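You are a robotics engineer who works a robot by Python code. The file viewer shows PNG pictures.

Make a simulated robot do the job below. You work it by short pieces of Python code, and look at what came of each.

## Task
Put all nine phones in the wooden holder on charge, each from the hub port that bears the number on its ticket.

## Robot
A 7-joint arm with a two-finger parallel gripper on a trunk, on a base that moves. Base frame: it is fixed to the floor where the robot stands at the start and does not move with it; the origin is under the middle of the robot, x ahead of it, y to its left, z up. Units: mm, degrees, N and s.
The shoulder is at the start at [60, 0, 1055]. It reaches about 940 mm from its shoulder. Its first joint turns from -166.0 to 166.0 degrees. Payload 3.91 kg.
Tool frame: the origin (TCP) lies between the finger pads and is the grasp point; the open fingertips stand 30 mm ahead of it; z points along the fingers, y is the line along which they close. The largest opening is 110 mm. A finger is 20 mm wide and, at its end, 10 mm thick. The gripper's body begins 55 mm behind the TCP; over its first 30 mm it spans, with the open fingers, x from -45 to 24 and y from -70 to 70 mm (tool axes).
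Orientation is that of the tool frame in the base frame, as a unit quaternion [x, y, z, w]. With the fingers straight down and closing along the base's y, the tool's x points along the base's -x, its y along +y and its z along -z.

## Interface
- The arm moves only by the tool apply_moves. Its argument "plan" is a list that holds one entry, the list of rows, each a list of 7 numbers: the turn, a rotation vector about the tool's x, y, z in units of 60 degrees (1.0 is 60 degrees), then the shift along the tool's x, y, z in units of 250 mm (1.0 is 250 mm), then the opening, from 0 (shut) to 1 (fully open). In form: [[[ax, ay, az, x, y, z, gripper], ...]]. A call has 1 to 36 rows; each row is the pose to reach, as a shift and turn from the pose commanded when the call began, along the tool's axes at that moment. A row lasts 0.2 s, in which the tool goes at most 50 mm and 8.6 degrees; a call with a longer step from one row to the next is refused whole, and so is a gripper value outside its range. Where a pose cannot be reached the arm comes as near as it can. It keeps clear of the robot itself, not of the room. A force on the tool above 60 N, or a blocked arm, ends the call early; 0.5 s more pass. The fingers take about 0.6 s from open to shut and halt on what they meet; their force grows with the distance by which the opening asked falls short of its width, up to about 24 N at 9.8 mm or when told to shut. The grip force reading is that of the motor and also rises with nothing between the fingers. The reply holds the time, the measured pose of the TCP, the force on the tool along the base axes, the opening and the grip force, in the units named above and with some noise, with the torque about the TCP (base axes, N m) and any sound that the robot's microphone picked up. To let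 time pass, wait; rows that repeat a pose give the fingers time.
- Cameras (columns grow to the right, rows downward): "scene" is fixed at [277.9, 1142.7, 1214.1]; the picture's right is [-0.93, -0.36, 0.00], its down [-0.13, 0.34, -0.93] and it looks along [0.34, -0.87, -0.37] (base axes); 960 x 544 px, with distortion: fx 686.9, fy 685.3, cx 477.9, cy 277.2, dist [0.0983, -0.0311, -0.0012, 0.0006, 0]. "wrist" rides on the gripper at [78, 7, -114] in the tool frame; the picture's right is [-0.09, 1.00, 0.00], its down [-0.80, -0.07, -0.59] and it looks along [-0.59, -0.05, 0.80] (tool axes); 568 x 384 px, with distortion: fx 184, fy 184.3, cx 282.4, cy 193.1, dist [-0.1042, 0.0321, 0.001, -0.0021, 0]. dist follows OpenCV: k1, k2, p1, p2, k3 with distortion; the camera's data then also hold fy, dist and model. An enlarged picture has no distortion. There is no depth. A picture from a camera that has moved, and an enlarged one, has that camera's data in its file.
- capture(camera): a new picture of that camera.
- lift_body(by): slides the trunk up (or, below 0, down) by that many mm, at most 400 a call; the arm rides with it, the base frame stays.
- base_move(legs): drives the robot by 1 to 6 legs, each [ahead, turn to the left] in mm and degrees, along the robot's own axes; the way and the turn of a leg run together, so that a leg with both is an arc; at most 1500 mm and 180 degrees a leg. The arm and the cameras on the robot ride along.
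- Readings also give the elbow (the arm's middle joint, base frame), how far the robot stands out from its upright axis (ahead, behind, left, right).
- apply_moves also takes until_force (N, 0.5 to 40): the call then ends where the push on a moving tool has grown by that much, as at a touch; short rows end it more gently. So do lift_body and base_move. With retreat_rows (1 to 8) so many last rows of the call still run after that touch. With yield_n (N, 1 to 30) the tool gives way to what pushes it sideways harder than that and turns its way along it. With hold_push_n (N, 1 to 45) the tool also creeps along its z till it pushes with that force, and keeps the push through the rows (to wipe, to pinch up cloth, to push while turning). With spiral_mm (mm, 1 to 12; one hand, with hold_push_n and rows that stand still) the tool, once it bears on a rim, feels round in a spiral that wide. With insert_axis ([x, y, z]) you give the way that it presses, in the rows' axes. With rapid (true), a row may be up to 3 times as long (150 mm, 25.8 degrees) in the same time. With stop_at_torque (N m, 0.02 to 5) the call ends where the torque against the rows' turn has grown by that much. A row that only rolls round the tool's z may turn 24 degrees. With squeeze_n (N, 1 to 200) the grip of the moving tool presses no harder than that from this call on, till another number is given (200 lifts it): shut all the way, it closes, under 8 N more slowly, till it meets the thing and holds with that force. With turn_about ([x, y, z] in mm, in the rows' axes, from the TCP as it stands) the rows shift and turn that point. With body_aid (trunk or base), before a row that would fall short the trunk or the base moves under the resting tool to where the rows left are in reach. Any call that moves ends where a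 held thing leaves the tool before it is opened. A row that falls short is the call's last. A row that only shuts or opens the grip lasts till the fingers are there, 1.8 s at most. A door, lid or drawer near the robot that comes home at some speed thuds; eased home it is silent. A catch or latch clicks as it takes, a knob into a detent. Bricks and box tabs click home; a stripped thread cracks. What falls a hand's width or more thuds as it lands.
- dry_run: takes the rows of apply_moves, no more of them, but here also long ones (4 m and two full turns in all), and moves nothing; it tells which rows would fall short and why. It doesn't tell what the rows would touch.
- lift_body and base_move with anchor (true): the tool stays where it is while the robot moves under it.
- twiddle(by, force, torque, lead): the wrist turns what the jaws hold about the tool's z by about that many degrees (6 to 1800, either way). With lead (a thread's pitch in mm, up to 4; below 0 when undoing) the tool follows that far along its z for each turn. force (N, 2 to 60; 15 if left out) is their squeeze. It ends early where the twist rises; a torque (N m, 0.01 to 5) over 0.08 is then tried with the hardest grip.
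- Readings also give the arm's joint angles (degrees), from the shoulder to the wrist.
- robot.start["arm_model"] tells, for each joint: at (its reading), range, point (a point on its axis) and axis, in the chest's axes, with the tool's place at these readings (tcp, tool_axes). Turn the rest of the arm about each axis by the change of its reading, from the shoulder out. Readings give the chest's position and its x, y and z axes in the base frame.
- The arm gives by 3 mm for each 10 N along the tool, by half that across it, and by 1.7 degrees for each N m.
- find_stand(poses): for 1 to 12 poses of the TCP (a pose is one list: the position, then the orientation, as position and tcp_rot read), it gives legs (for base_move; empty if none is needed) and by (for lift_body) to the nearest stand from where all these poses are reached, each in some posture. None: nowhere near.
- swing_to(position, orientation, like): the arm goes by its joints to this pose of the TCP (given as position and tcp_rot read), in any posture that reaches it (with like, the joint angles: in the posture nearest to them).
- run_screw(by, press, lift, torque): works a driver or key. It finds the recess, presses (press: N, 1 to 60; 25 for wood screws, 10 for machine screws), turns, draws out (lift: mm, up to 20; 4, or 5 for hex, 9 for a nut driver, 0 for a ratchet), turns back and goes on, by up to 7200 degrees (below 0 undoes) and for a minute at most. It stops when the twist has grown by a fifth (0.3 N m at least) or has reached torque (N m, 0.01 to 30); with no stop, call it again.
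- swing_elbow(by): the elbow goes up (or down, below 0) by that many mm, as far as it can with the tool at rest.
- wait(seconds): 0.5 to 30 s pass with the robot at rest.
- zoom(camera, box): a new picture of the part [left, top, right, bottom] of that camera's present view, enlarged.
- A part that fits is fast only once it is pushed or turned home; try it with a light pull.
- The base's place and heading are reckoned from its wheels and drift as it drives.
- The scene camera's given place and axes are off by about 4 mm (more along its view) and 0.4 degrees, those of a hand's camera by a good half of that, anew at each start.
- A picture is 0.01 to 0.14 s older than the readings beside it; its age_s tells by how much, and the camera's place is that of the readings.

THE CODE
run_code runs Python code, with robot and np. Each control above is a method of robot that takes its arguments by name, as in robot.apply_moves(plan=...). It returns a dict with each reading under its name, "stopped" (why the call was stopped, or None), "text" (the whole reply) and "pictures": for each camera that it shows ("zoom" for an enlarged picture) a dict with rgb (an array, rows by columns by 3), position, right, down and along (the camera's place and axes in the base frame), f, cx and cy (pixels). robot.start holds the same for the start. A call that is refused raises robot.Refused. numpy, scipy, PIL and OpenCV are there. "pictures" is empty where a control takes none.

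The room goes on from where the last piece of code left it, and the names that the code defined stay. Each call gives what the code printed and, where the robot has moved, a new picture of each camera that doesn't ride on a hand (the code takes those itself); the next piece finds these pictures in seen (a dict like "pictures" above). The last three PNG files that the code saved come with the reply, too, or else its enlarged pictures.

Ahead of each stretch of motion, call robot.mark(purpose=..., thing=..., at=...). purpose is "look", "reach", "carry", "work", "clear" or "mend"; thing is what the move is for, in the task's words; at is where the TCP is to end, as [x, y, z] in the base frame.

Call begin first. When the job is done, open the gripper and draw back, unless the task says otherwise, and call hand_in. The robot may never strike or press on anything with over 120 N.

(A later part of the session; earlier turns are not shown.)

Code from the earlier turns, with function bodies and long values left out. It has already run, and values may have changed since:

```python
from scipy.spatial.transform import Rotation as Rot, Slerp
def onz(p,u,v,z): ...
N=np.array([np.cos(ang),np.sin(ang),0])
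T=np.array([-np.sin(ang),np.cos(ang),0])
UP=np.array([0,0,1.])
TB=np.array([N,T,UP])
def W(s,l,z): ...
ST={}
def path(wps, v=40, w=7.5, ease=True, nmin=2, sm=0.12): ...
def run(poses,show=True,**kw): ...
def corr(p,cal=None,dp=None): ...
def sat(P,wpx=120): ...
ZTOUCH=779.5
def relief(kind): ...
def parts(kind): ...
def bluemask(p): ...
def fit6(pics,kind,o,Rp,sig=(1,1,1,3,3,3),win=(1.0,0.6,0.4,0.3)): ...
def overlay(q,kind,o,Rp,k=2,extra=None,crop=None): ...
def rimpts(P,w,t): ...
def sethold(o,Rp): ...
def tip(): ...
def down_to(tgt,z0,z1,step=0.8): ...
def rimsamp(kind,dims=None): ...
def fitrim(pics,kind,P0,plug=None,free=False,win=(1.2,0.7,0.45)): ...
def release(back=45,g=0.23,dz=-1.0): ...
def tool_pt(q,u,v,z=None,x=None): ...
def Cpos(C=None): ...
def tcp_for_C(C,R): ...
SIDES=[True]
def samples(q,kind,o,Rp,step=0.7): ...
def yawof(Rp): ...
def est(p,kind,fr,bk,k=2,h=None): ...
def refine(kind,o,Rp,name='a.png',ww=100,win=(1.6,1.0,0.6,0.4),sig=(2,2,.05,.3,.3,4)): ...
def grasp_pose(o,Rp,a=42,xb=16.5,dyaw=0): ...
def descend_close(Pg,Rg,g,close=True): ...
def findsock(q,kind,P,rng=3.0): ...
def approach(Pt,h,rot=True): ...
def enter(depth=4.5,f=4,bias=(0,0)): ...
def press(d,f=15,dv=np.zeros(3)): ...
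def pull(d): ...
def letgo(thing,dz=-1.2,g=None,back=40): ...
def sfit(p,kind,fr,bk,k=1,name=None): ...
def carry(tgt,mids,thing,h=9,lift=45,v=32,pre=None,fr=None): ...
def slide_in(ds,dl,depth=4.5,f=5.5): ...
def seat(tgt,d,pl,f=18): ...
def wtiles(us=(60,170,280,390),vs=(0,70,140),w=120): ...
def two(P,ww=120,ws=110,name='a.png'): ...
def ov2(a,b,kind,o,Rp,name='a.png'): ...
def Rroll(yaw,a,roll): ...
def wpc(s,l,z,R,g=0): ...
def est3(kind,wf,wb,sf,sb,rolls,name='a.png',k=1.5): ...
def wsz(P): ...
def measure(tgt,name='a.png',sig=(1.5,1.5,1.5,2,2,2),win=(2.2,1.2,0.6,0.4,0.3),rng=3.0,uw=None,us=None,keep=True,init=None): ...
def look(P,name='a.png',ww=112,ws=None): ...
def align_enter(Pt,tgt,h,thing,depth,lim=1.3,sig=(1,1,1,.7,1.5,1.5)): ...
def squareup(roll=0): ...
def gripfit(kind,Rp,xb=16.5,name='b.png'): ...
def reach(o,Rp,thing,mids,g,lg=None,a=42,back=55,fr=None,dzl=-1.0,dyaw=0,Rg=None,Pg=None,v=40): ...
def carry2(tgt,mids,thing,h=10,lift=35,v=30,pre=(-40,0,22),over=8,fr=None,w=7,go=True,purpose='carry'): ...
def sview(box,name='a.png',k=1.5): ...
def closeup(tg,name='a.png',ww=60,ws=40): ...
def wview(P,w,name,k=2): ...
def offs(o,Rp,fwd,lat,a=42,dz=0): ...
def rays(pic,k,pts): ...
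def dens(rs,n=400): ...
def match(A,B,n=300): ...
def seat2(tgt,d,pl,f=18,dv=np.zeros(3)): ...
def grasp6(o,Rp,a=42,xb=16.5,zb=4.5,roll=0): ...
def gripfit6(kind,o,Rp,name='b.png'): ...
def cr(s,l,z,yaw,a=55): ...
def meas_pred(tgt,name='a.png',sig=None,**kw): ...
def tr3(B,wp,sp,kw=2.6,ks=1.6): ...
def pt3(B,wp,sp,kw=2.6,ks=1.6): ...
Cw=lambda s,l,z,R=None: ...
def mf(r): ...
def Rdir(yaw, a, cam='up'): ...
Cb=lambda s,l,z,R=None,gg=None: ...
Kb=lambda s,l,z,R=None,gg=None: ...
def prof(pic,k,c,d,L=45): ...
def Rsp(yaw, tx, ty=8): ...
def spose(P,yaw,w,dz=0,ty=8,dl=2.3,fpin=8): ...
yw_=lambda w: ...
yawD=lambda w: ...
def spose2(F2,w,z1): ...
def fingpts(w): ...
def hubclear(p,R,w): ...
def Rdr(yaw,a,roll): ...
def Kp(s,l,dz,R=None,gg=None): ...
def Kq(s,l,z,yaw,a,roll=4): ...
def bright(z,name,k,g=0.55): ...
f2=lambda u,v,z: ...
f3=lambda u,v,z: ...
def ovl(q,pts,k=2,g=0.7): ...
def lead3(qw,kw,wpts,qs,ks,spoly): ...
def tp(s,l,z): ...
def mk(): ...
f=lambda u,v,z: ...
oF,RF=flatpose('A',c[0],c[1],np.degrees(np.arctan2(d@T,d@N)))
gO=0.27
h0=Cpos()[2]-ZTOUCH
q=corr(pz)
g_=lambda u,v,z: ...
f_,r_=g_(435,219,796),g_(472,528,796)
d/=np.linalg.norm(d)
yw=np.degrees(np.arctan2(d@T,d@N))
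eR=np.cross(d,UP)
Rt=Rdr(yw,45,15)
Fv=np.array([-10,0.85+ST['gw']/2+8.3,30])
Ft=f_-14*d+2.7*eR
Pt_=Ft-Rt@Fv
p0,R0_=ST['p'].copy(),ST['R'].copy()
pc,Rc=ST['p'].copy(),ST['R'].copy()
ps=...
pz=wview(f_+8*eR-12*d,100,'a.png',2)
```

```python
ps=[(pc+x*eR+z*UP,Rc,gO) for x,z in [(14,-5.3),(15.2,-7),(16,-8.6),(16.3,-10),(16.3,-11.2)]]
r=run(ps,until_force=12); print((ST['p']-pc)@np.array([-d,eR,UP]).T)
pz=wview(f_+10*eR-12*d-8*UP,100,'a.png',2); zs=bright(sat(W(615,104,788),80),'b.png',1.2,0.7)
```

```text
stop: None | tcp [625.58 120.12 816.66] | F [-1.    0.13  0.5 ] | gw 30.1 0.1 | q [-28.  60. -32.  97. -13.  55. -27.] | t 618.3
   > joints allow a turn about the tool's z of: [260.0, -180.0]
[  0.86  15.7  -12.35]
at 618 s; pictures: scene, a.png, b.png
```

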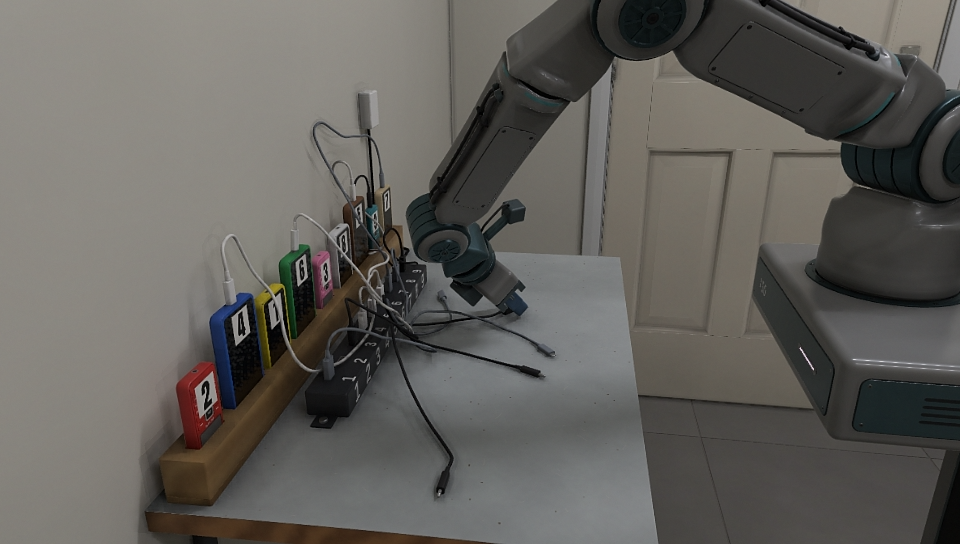

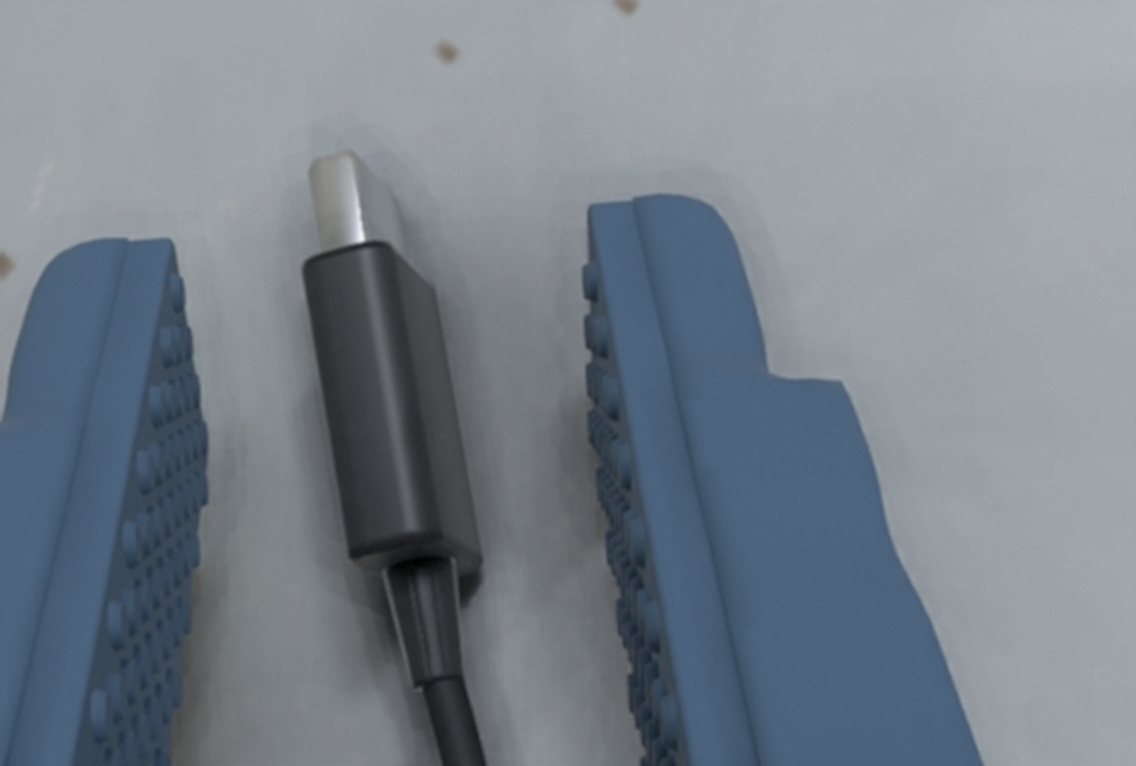

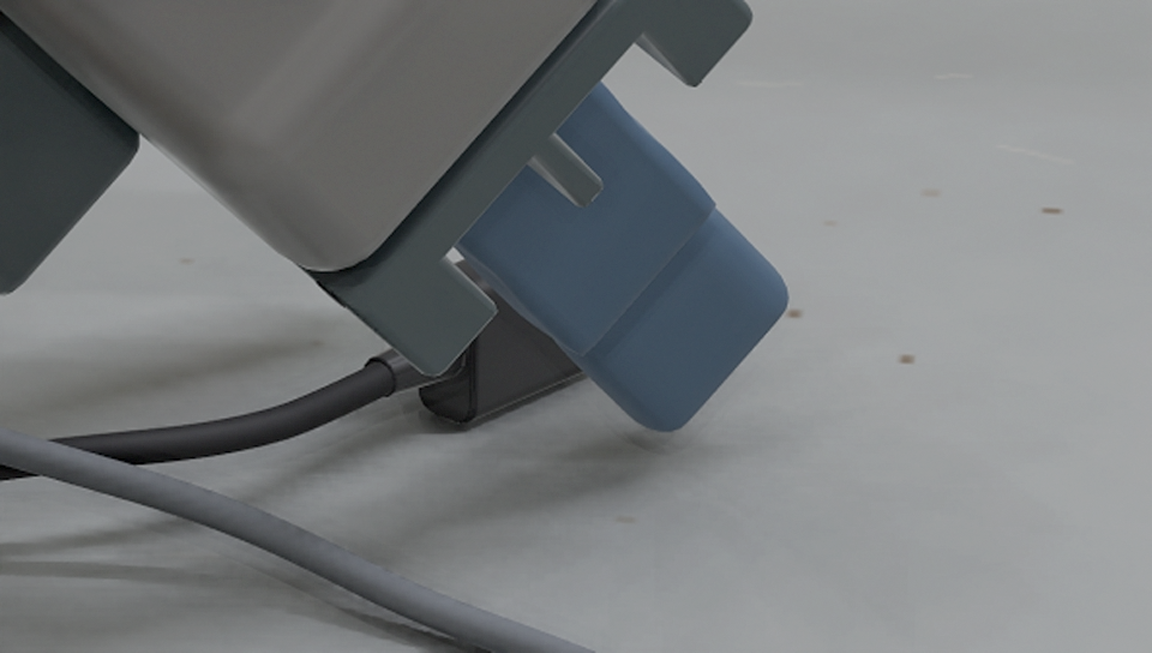

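```python
q=corr(pz); g_=lambda u,v,z: onz(q,(u+.5)/2-.5,(v+.5)/2-.5,z)
f_,r_=g_(346,251,796),g_(393,541,796); d=(f_-r_); print(np.linalg.norm(d)); d/=np.linalg.norm(d); yw=np.degrees(np.arctan2(d@T,d@N)); eR=np.cross(d,UP); print(TB@f_,yw)
gO=15.7/110; Rt=Rdr(yw,45,0); Fv=np.array([-10,0.85-15.7/2,30])
Ft=f_-15*d+7.3*eR; Pt_=Ft-Rt@Fv
p0,R0_=ST['p'].copy(),ST['R'].copy()
robot.mark(purpose='mend',thing='USB plug of the long black cable, pressed flat for gripping',at=Pt_.tolist())
ps=path([(p0+17*UP,R0_,0.27),(Pt_+8*UP-3*eR,Rt,gO),(Pt_+3.5*UP,Rt,gO)],v=9,w=5)
run(ps,show=False)
r=run([(Pt_+z*UP,Rt,gO) for z in (2,0.8,0,-0.8,-1.6,-2.4,-3.2)],until_force=2.5)
print('finger pt rel',(ST['p']+ST['R']@Fv-f_)@np.array([-d,eR,UP]).T)
pz=wview(f_-12*d,100,'a.png',2); zs=bright(sat(W(615,104,788),80),'b.png',1.2,0.7)
```

```text
24.0255151190741
[612.6   94.19 796.  ] -127.23456520665354
stop: stopped in row 7: the force on the tool changed by as much as was asked; the commanded pose now lies on the row's line, as far along as the tool got | tcp [618.07 125.34 822.93] | F [ 0.49 -0.11  0.8 ] | gw 15.2 0.1 | q [-23.  58. -26.  96. -13.  61. -41.] | t 622.6
   > joints allow a turn about the tool's z of: [270.0, -160.0]
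   > stopped in row 7: the force on the tool changed by as much as was asked; the commanded pose now lies on the row's line, as far along as the tool got
finger pt rel [13.95  7.54 -1.36]
at 623 s; pictures: scene, a.png, b.png
```

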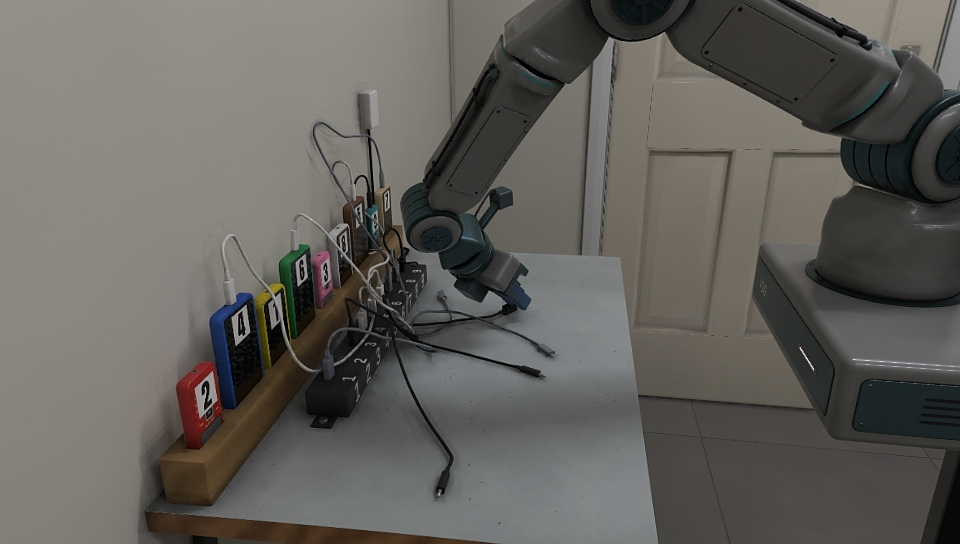

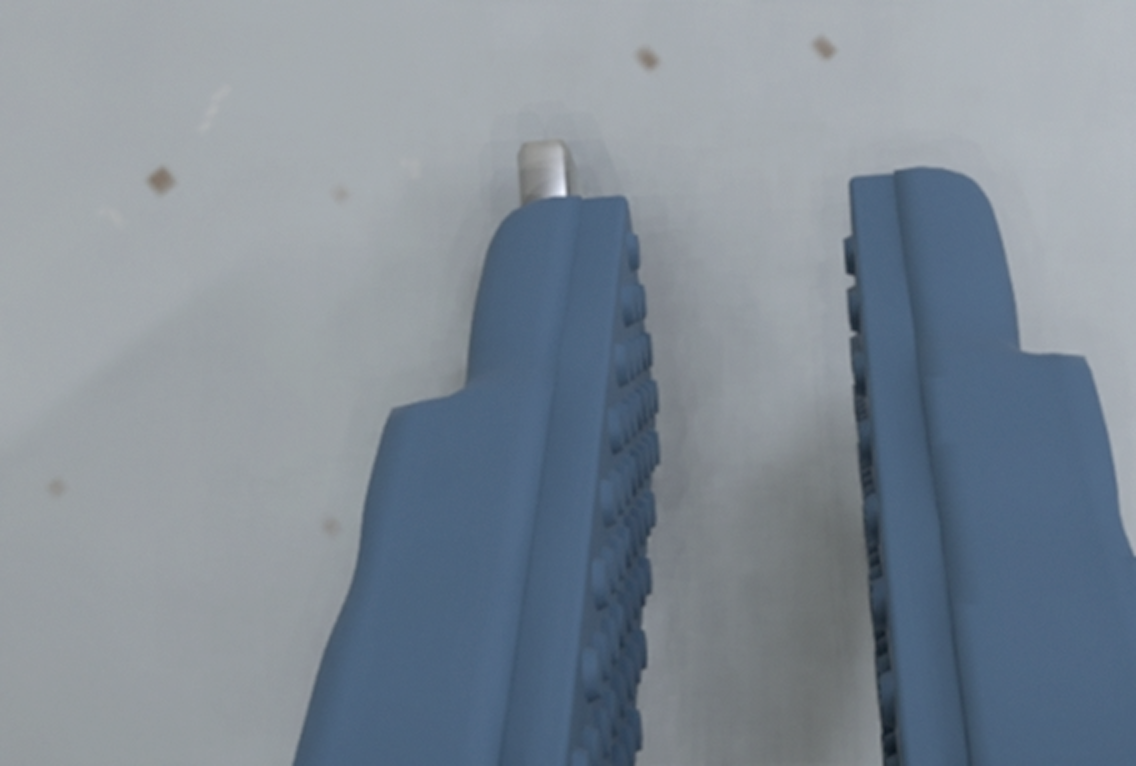

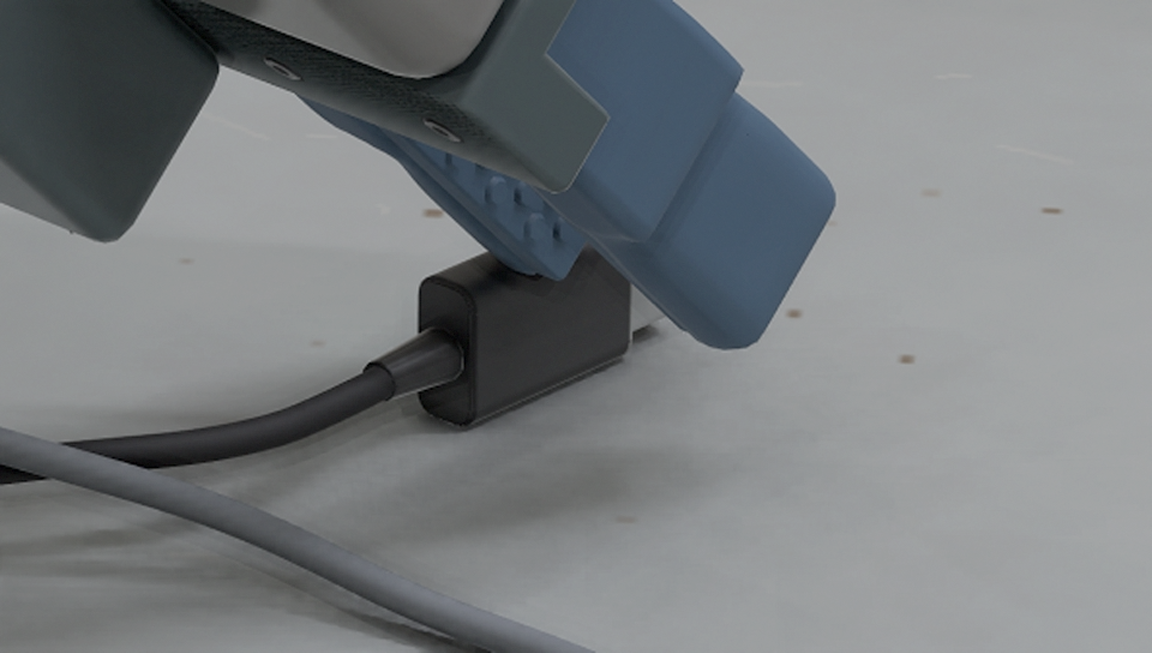

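```python
pc,Rc=ST['p'].copy(),ST['R'].copy()
ps=[(pc-x*eR+z*UP,Rc,gO) for x,z in [(0,-1.0),(0.3,-1.5),(2,-1.1),(4.3,-0.7),(6.5,-0.6),(8.7,-0.7),(10.8,-1.0),(12.9,-1.5),(15,-2.3),(16.8,-3.3),(18.3,-4.6),(19.5,-6),(20.2,-7.3),(20.5,-8.4)]]
r=run(ps,until_force=14); print((ST['p']-pc)@np.array([-d,eR,UP]).T)
pz=wview(f_-12*eR-12*d-8*UP,100,'a.png',2); zs=bright(sat(W(625,98,788),80),'b.png',1.2,0.7)
```

```text
stop: None | tcp [634.11 112.53 816.65] | F [-0.72  0.89  1.4 ] | gw 15.0 0.1 | q [-20.  60. -26.  92. -14.  62. -42.] | t 625.5
   > joints allow a turn about the tool's z of: [270.0, -160.0]
[ -0.49 -20.52  -6.27]
at 626 s; pictures: scene, a.png, b.png
```

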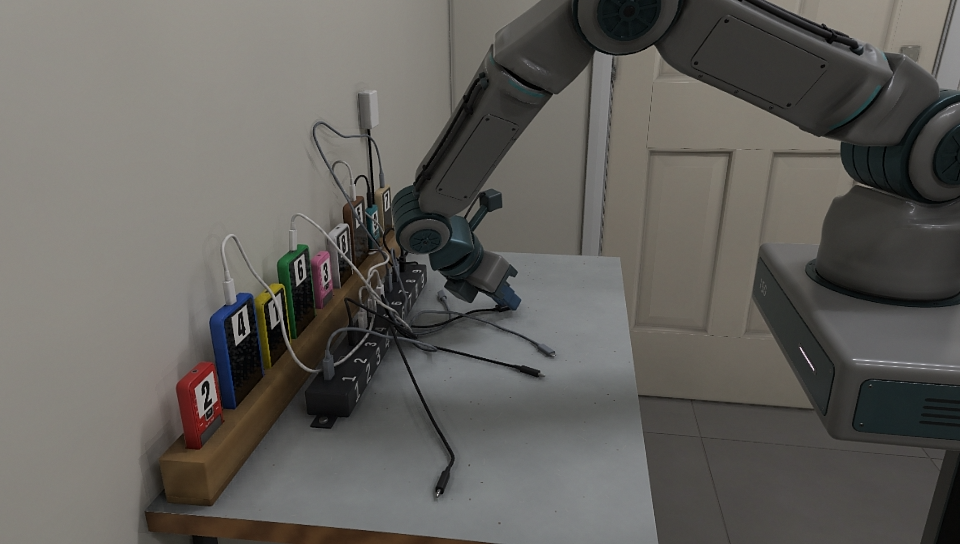

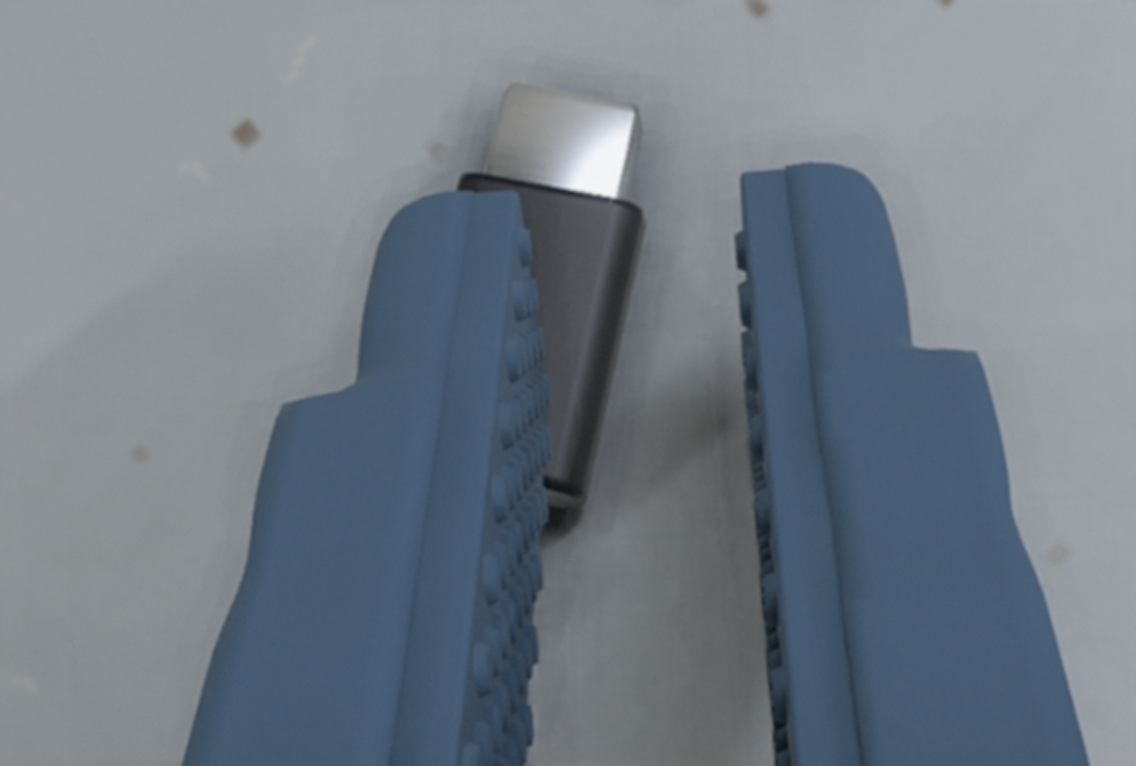

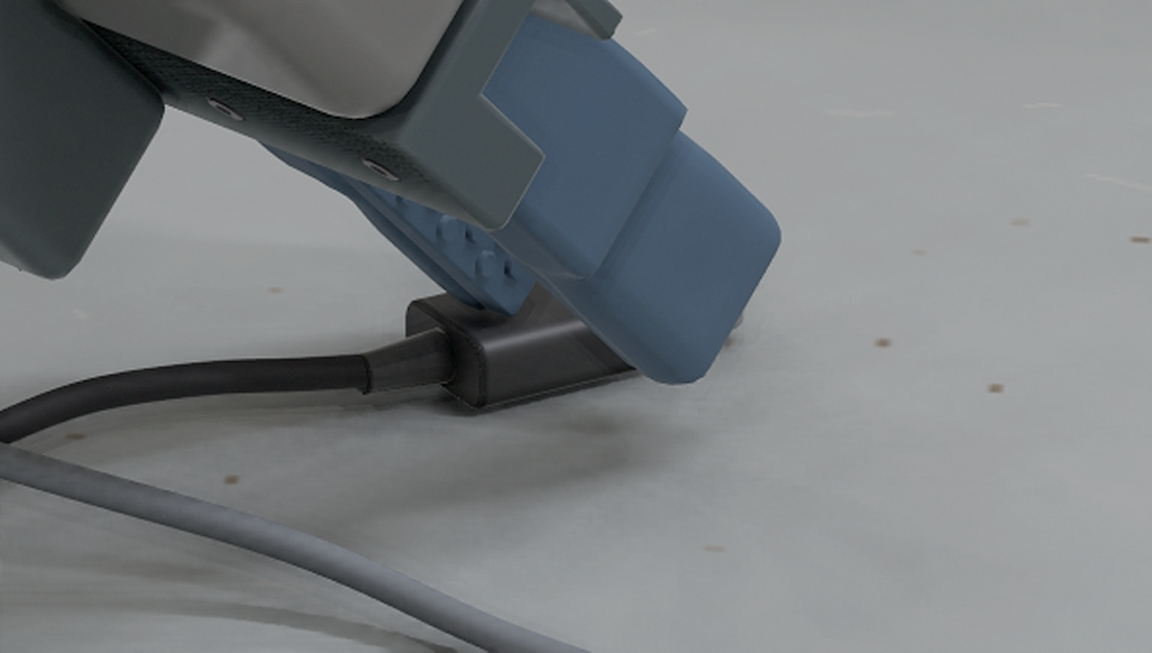

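```python
p0,R0_=ST['p'].copy(),ST['R'].copy()
r=run([(p0+1.5*UP,R0_,gO),(p0+2.6*UP,R0_,gO)]); print(ST['p'][2]-p0[2],Cpos()[2]-ZTOUCH)
pz=wview(f_-12*eR-12*d-8*UP,100,'a.png',2); zs=bright(sat(W(625,98,788),80),'b.png',1.2,0.7)
```

```text
stop: None | tcp [635.24 112.57 817.25] | F [ 0.8  -0.08  1.  ] | gw 15.3 0.1 | q [-20.  60. -26.  92. -14.  62. -42.] | t 626.2
   > joints allow a turn about the tool's z of: [270.0, -160.0]
0.6007382381828847 9.483647172332326
at 626 s; pictures: scene, a.png, b.png
```

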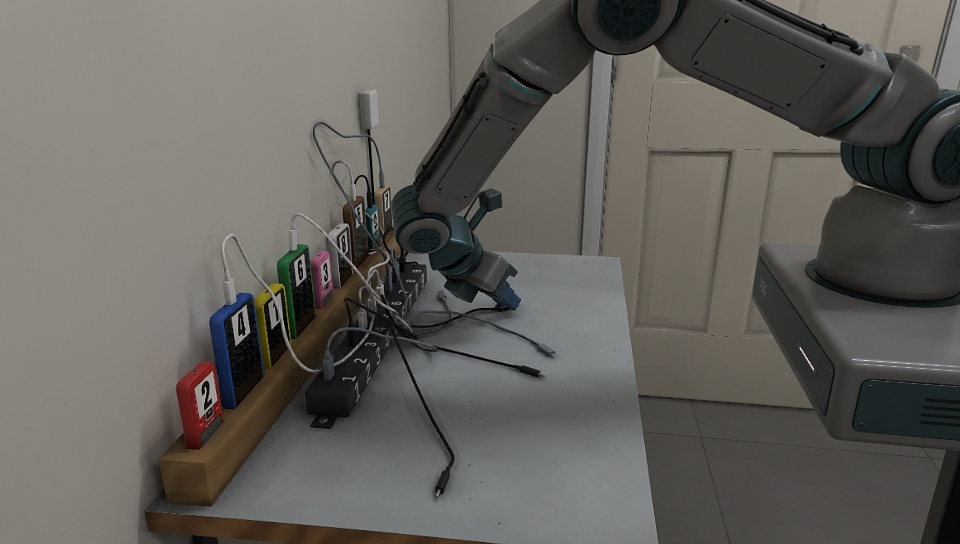

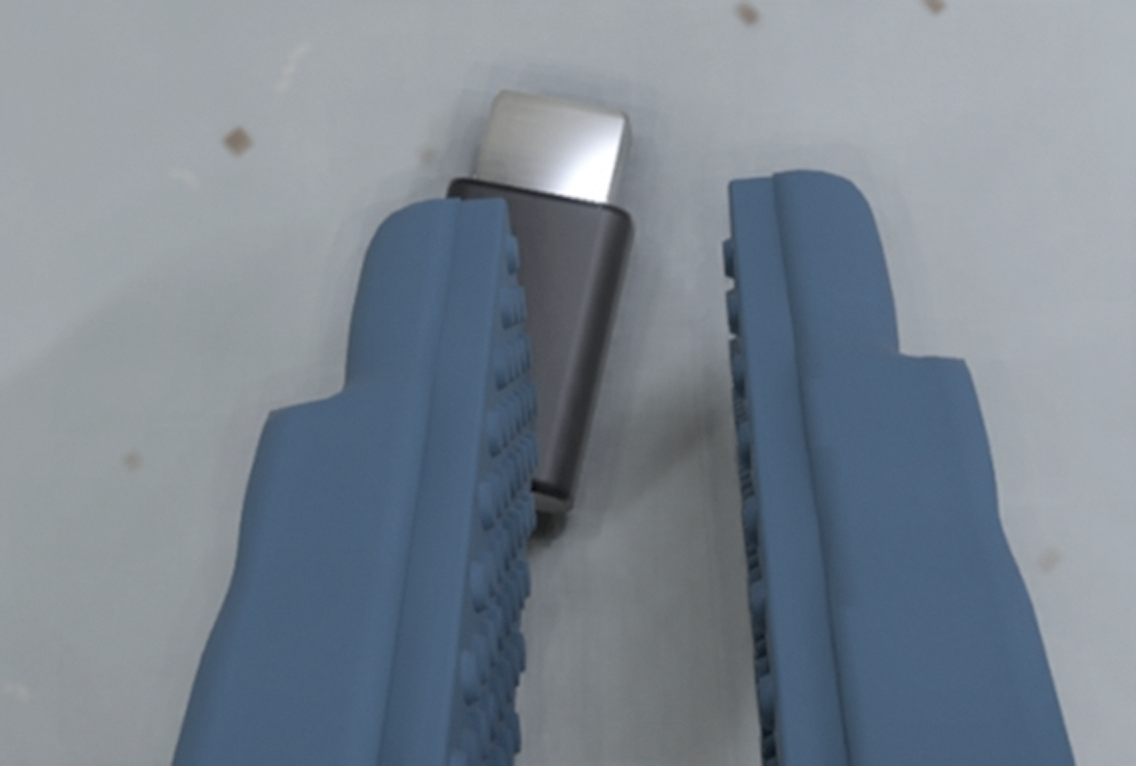

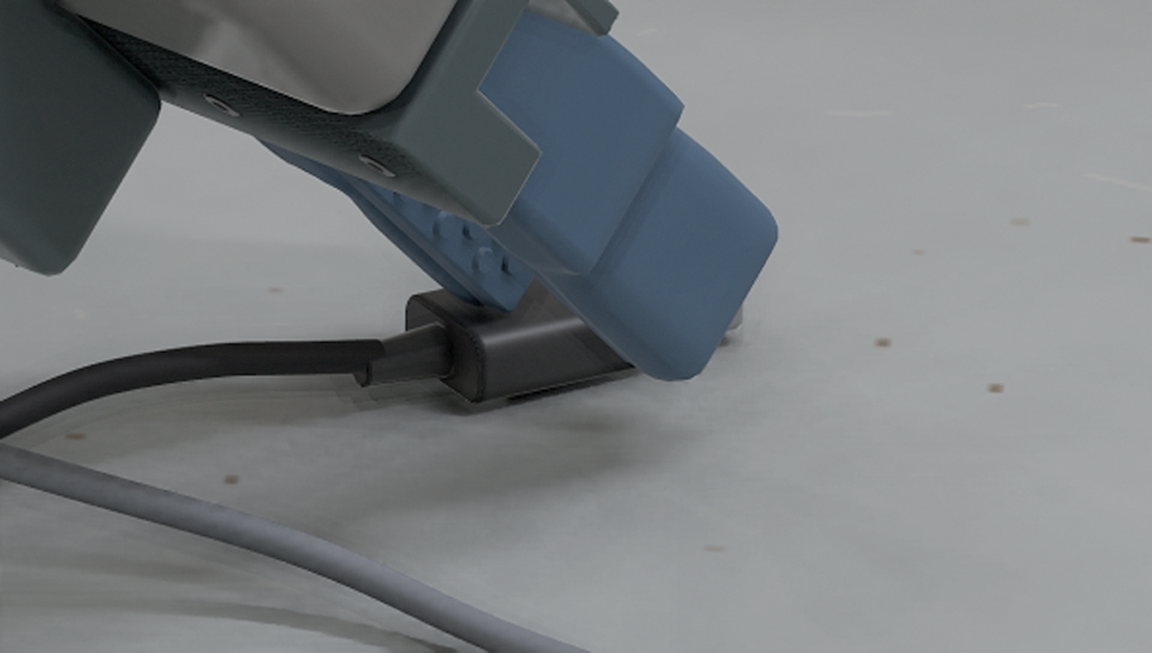

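```python
p0,R0_=ST['p'].copy(),ST['R'].copy()
r=run([(p0+2*UP,R0_,gO),(p0+4*UP,R0_,gO),(p0+5*UP,R0_,gO)]); print(ST['p'][2]-p0[2],Cpos()[2]-ZTOUCH)
pz=wview(f_-12*eR-12*d-8*UP,100,'a.png',2); zs=bright(sat(W(625,98,788),80),'b.png',1.2,0.7)
```

```text
stop: None | tcp [634.62 112.72 822.83] | F [-0.13 -1.   -0.2 ] | gw 15.3 0.0 | q [-21.  59. -26.  92. -14.  62. -43.] | t 627.0
   > joints allow a turn about the tool's z of: [270.0, -160.0]
5.579050952724629 15.050221117347746
at 627 s; pictures: scene, a.png, b.png
```

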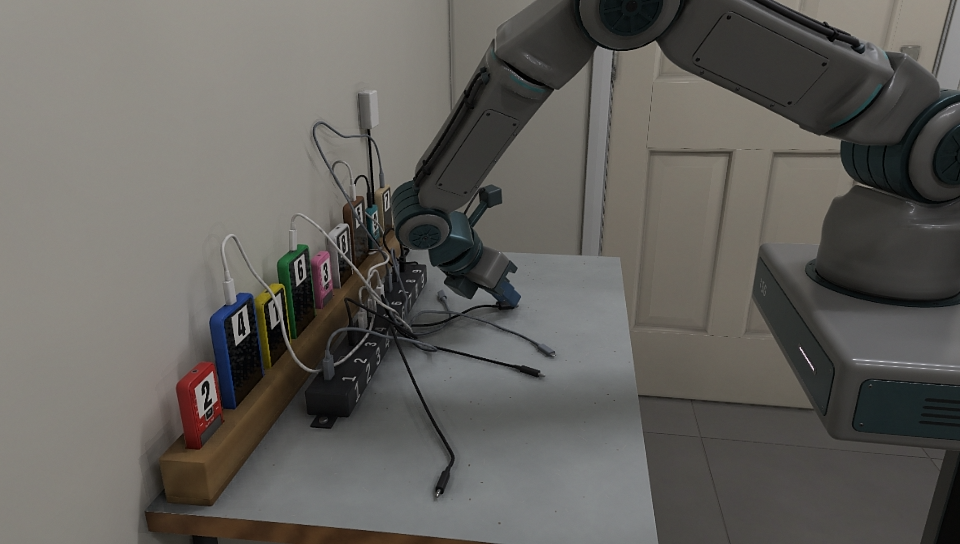

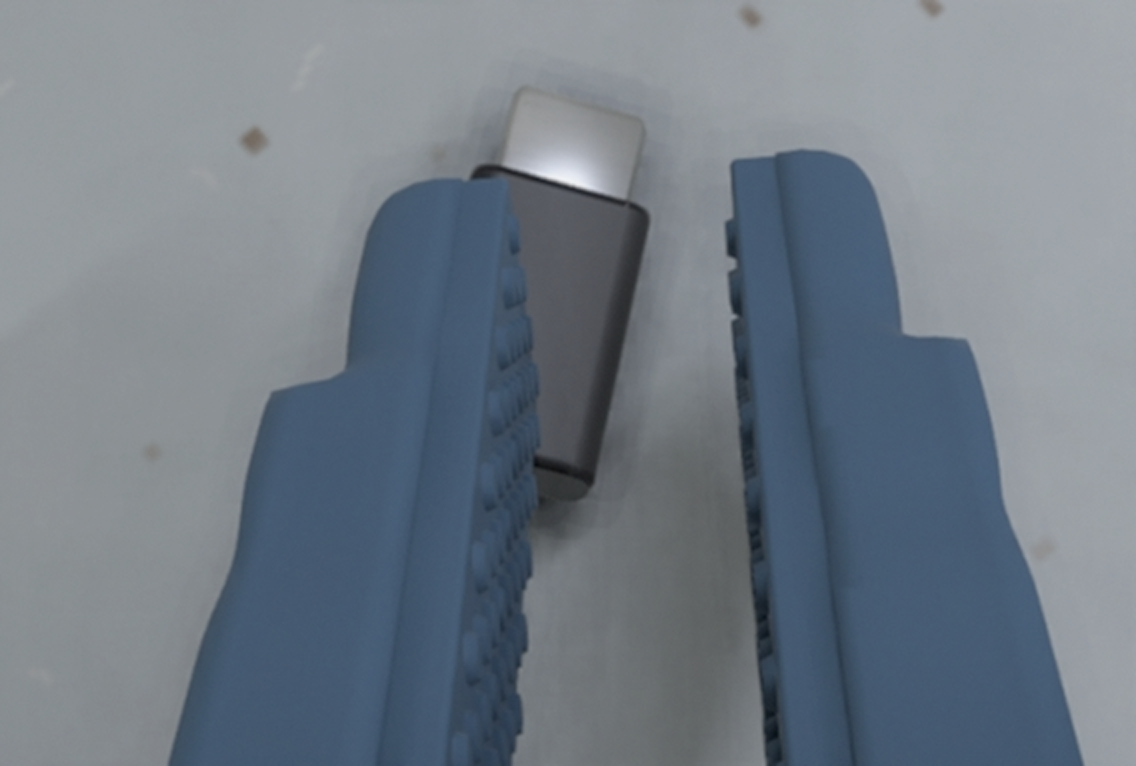

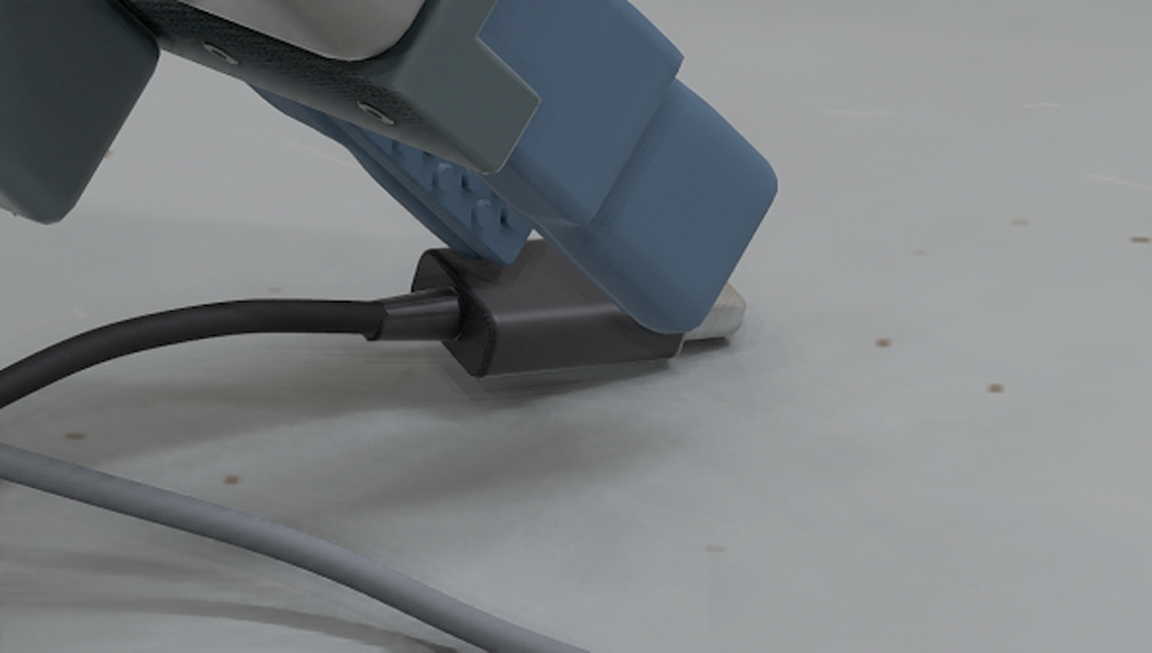

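```python
SIDES[0]=False; q=corr(pz); g_=lambda u,v,z: onz(q,(u+.5)/2-.5,(v+.5)/2-.5,z)
fr_,rr_=g_(649,213,785),g_(594,480,789); dd=fr_-rr_; print(np.linalg.norm(dd)); dd[2]=0; dd/=np.linalg.norm(dd); yw2=np.degrees(np.arctan2(dd@T,dd@N)); print(yw2)
e2=np.cross(dd,UP)
Lc=ST['p']+ST['R']@np.array([-10,0.85-ST['gw']/2,30]); print('left edge: xb',-(Lc-fr_)@dd,'from right side',-(Lc-fr_)@e2,'h',Lc[2]-ZTOUCH)
gO=16.5/110; Fv=np.array([-10,0.85-8.1,30]); R2=Rdr(yw2,45,20)
def LP(xb,x,h,R): 
    P=fr_-xb*dd-x*e2; P[2]=ZTOUCH+h; return (P-R@Fv,R,gO)
p0,R0_=ST['p'].copy(),ST['R'].copy(); sl=Slerp([0,1],Rot.from_matrix([R0_,R2])); xb0=-(Lc-fr_)@dd; x0=-(Lc-fr_)@e2; h0=Lc[2]-ZTOUCH
ps=[LP(xb0+(17.5-xb0)*u,x0+(10-x0)*u,h0+(12.3-h0)*u,sl(u).as_matrix()) for u in (0.08,0.25,0.45,0.65,0.85,1)]
r=run(ps,until_force=6)
Lc=ST['p']+ST['R']@np.array([-10,0.85-ST['gw']/2,30]); print('left edge: xb',-(Lc-fr_)@dd,'from right side',-(Lc-fr_)@e2,'h',Lc[2]-ZTOUCH)
pz=wview(fr_-8*e2-12*dd,100,'a.png',2); zs=bright(sat(W(625,98,788),80),'b.png',1.2,0.7)
```

```text
25.148551501668667
-141.22761303288024
left edge: xb 19.181598562777435 from right side 4.241629651768513 h 15.049302445690387
stop: None | tcp [635.57 113.39 815.28] | F [-1.03  0.86  0.4 ] | gw 16.3 0.1 | q [-27.  63. -33.  93. -10.  60. -21.] | t 628.7
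   > joints allow a turn about the tool's z of: [240.0, -180.0]
left edge: xb 18.253644197787693 from right side 10.810242528003362 h 11.703342308959463
at 629 s; pictures: scene, a.png, b.png
```

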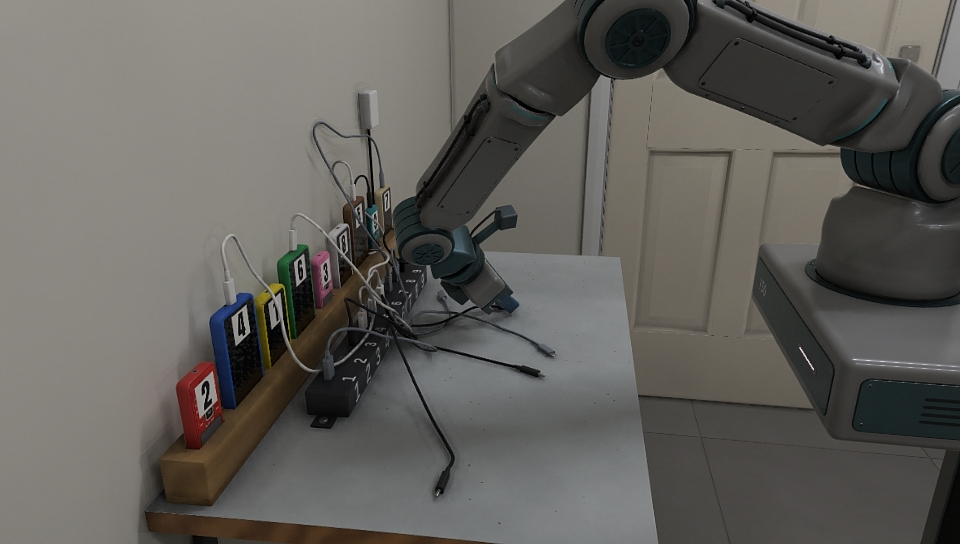

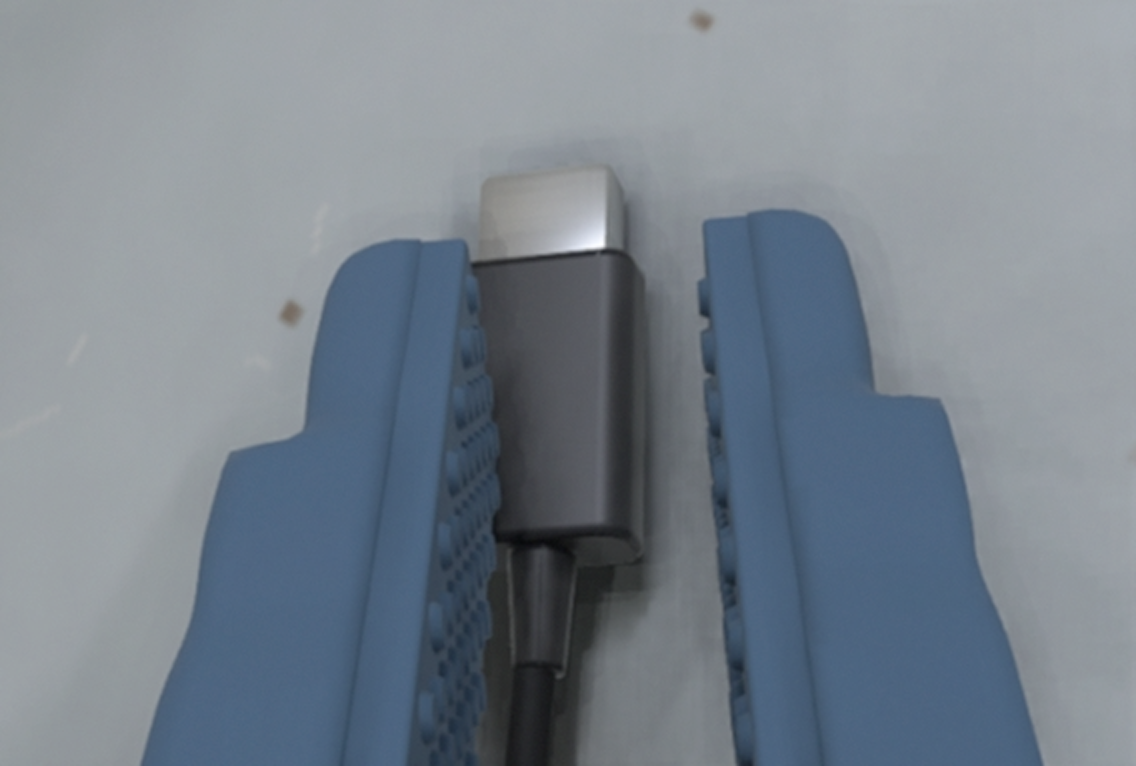

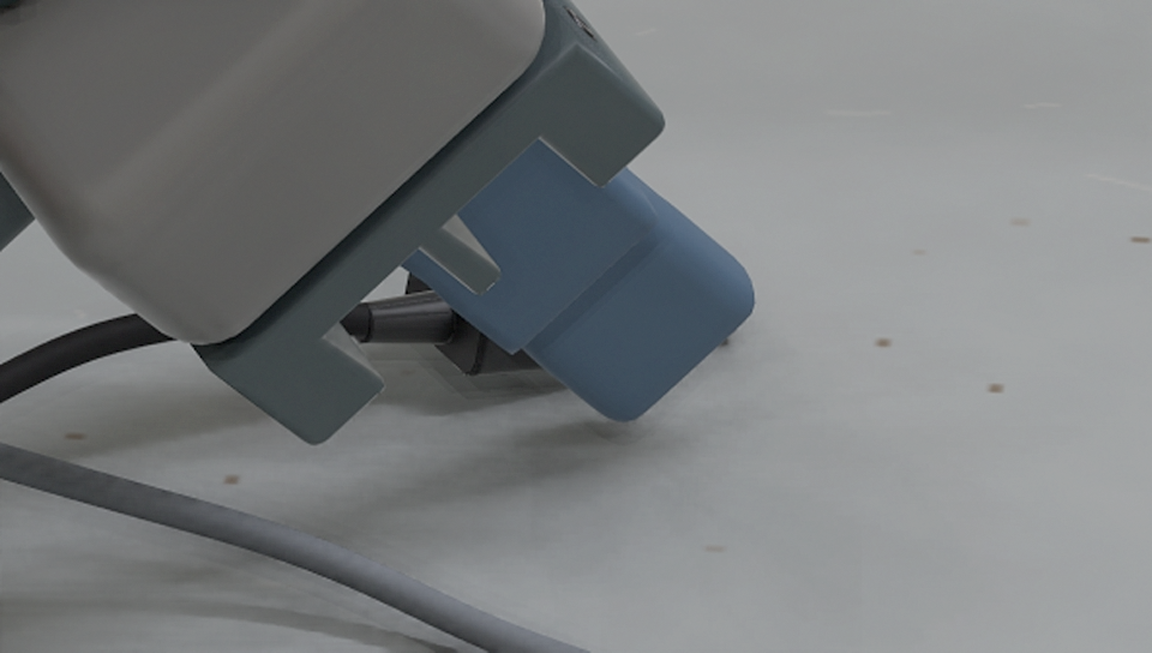

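```python
ps=[LP(17.5,x,12.0,R2) for x in (12,13.5,15,16.3,17.6,18.8)]
r=run(ps,until_force=6)
Lc=ST['p']+ST['R']@np.array([-10,0.85-ST['gw']/2,30]); print('left edge: xb',-(Lc-fr_)@dd,'from right side',-(Lc-fr_)@e2,'h',Lc[2]-ZTOUCH)
pz=wview(fr_-10*e2-12*dd,100,'a.png',2); zs=bright(sat(W(628,96,788),80),'b.png',1.2,0.7)
```

```text
stop: None | tcp [638.38 108.15 815.65] | F [ 0.66 -0.26 -0.4 ] | gw 16.3 0.0 | q [-26.  63. -33.  92. -11.  60. -21.] | t 630.5
   > joints allow a turn about the tool's z of: [240.0, -180.0]
left edge: xb 17.177941826971562 from right side 16.61032385372339 h 12.028511637047018
at 631 s; pictures: scene, a.png, b.png
```

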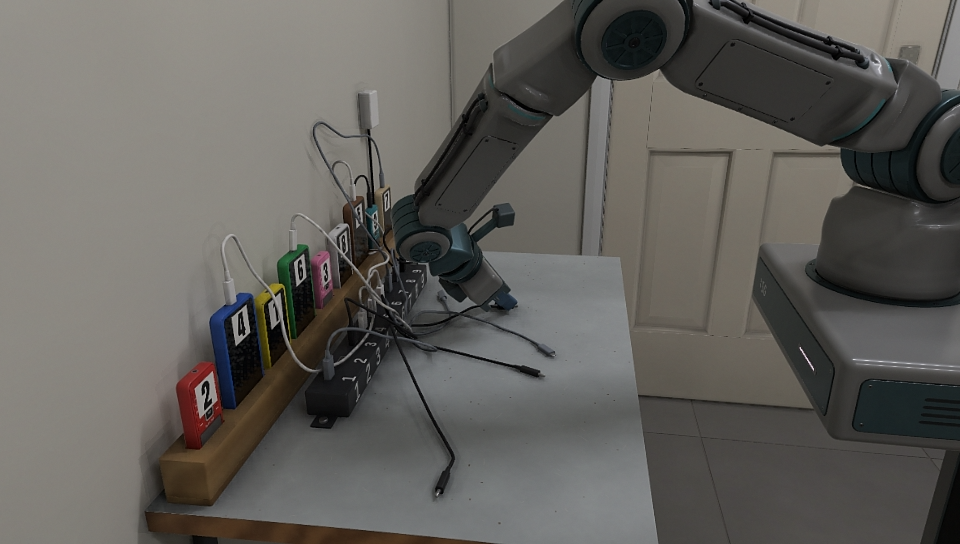

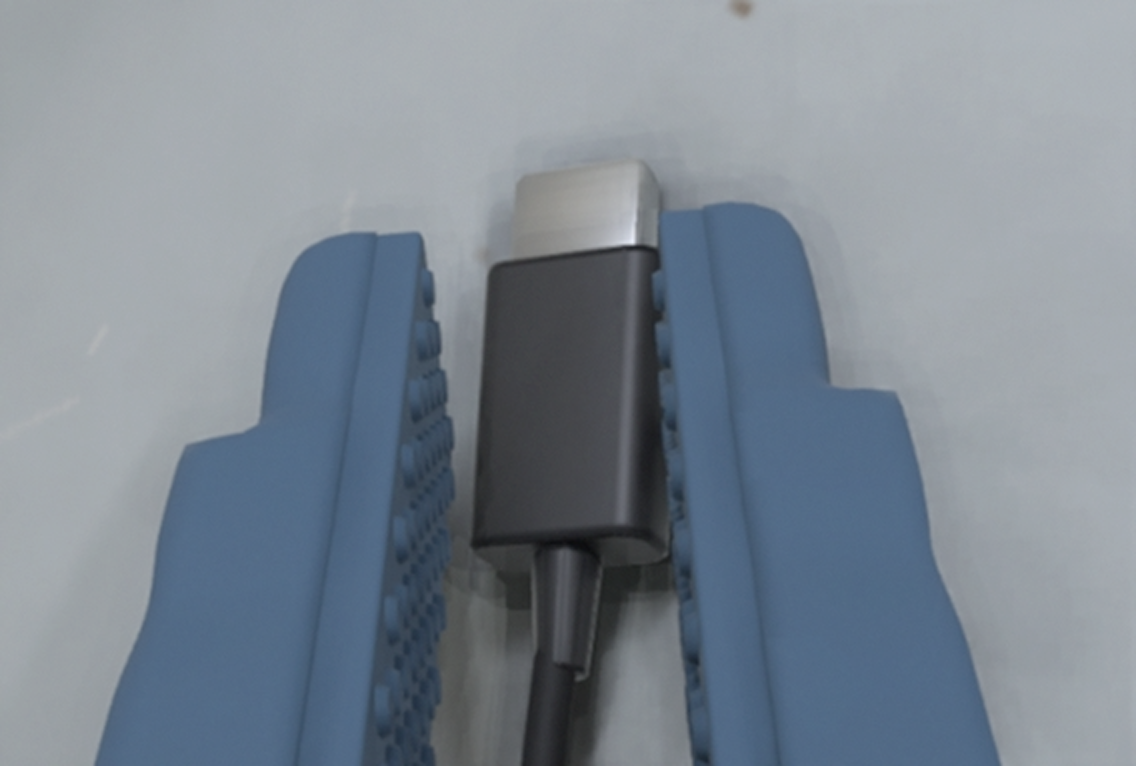

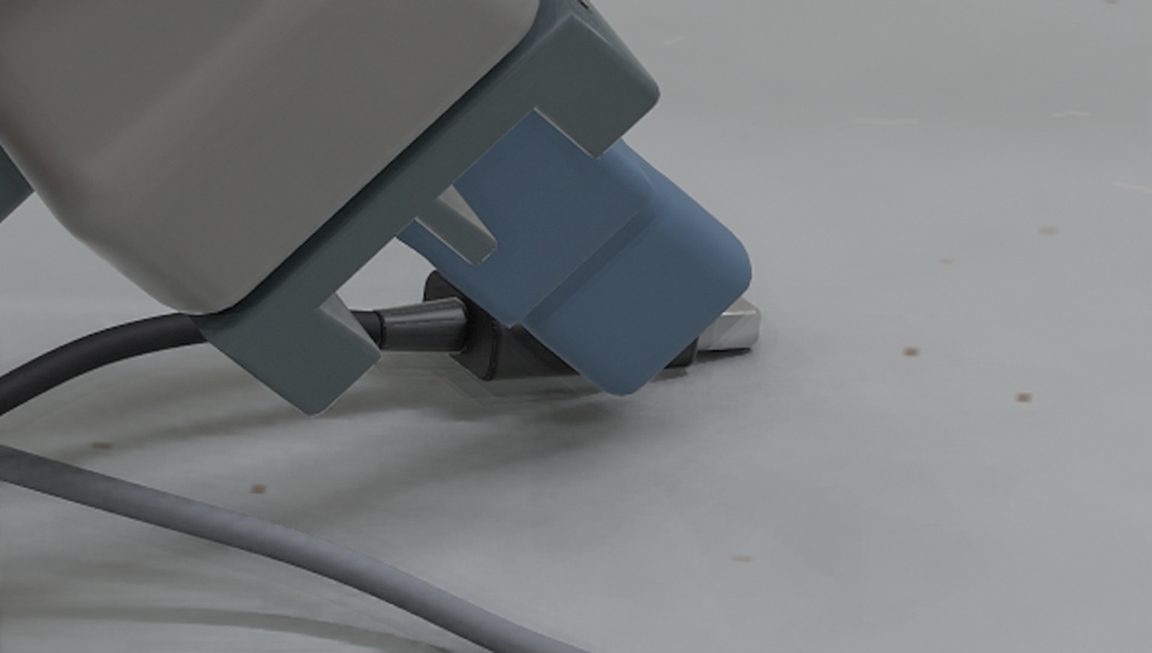

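```python
C0=Cpos(); R0_=ST['R'].copy(); R3=Rdr(yw2-3,45,6); sl=Slerp([0,1],Rot.from_matrix([R0_,R3])); C1=C0+0.6*e2+0.5*dd; C1[2]=ZTOUCH+3.2
print(C0[2]-ZTOUCH)
robot.mark(purpose='reach',thing='USB plug of the long black cable, for port 2',at=tcp_for_C(C1,R3).tolist())
ps=[(tcp_for_C(C0+(C1-C0)*u,sl(u).as_matrix()),sl(u).as_matrix(),gO) for u in (0.15,0.4,0.65,0.88,1)]
r=run(ps,until_force=3); print(Cpos()[2]-ZTOUCH)
pz=wview(fr_-10*e2-12*dd,100,'a.png',2)
```

```text
9.269798400148034
stop: None | tcp [642.68 101.73 810.34] | F [ 0.42 -0.41  1.6 ] | gw 16.8 1.4 | q [-17.  64. -27.  85.  -7.  69. -32.] | t 631.9
   > joints allow a turn about the tool's z of: [250.0, -170.0]
2.5672730581018186
at 632 s; pictures: scene, a.png
```

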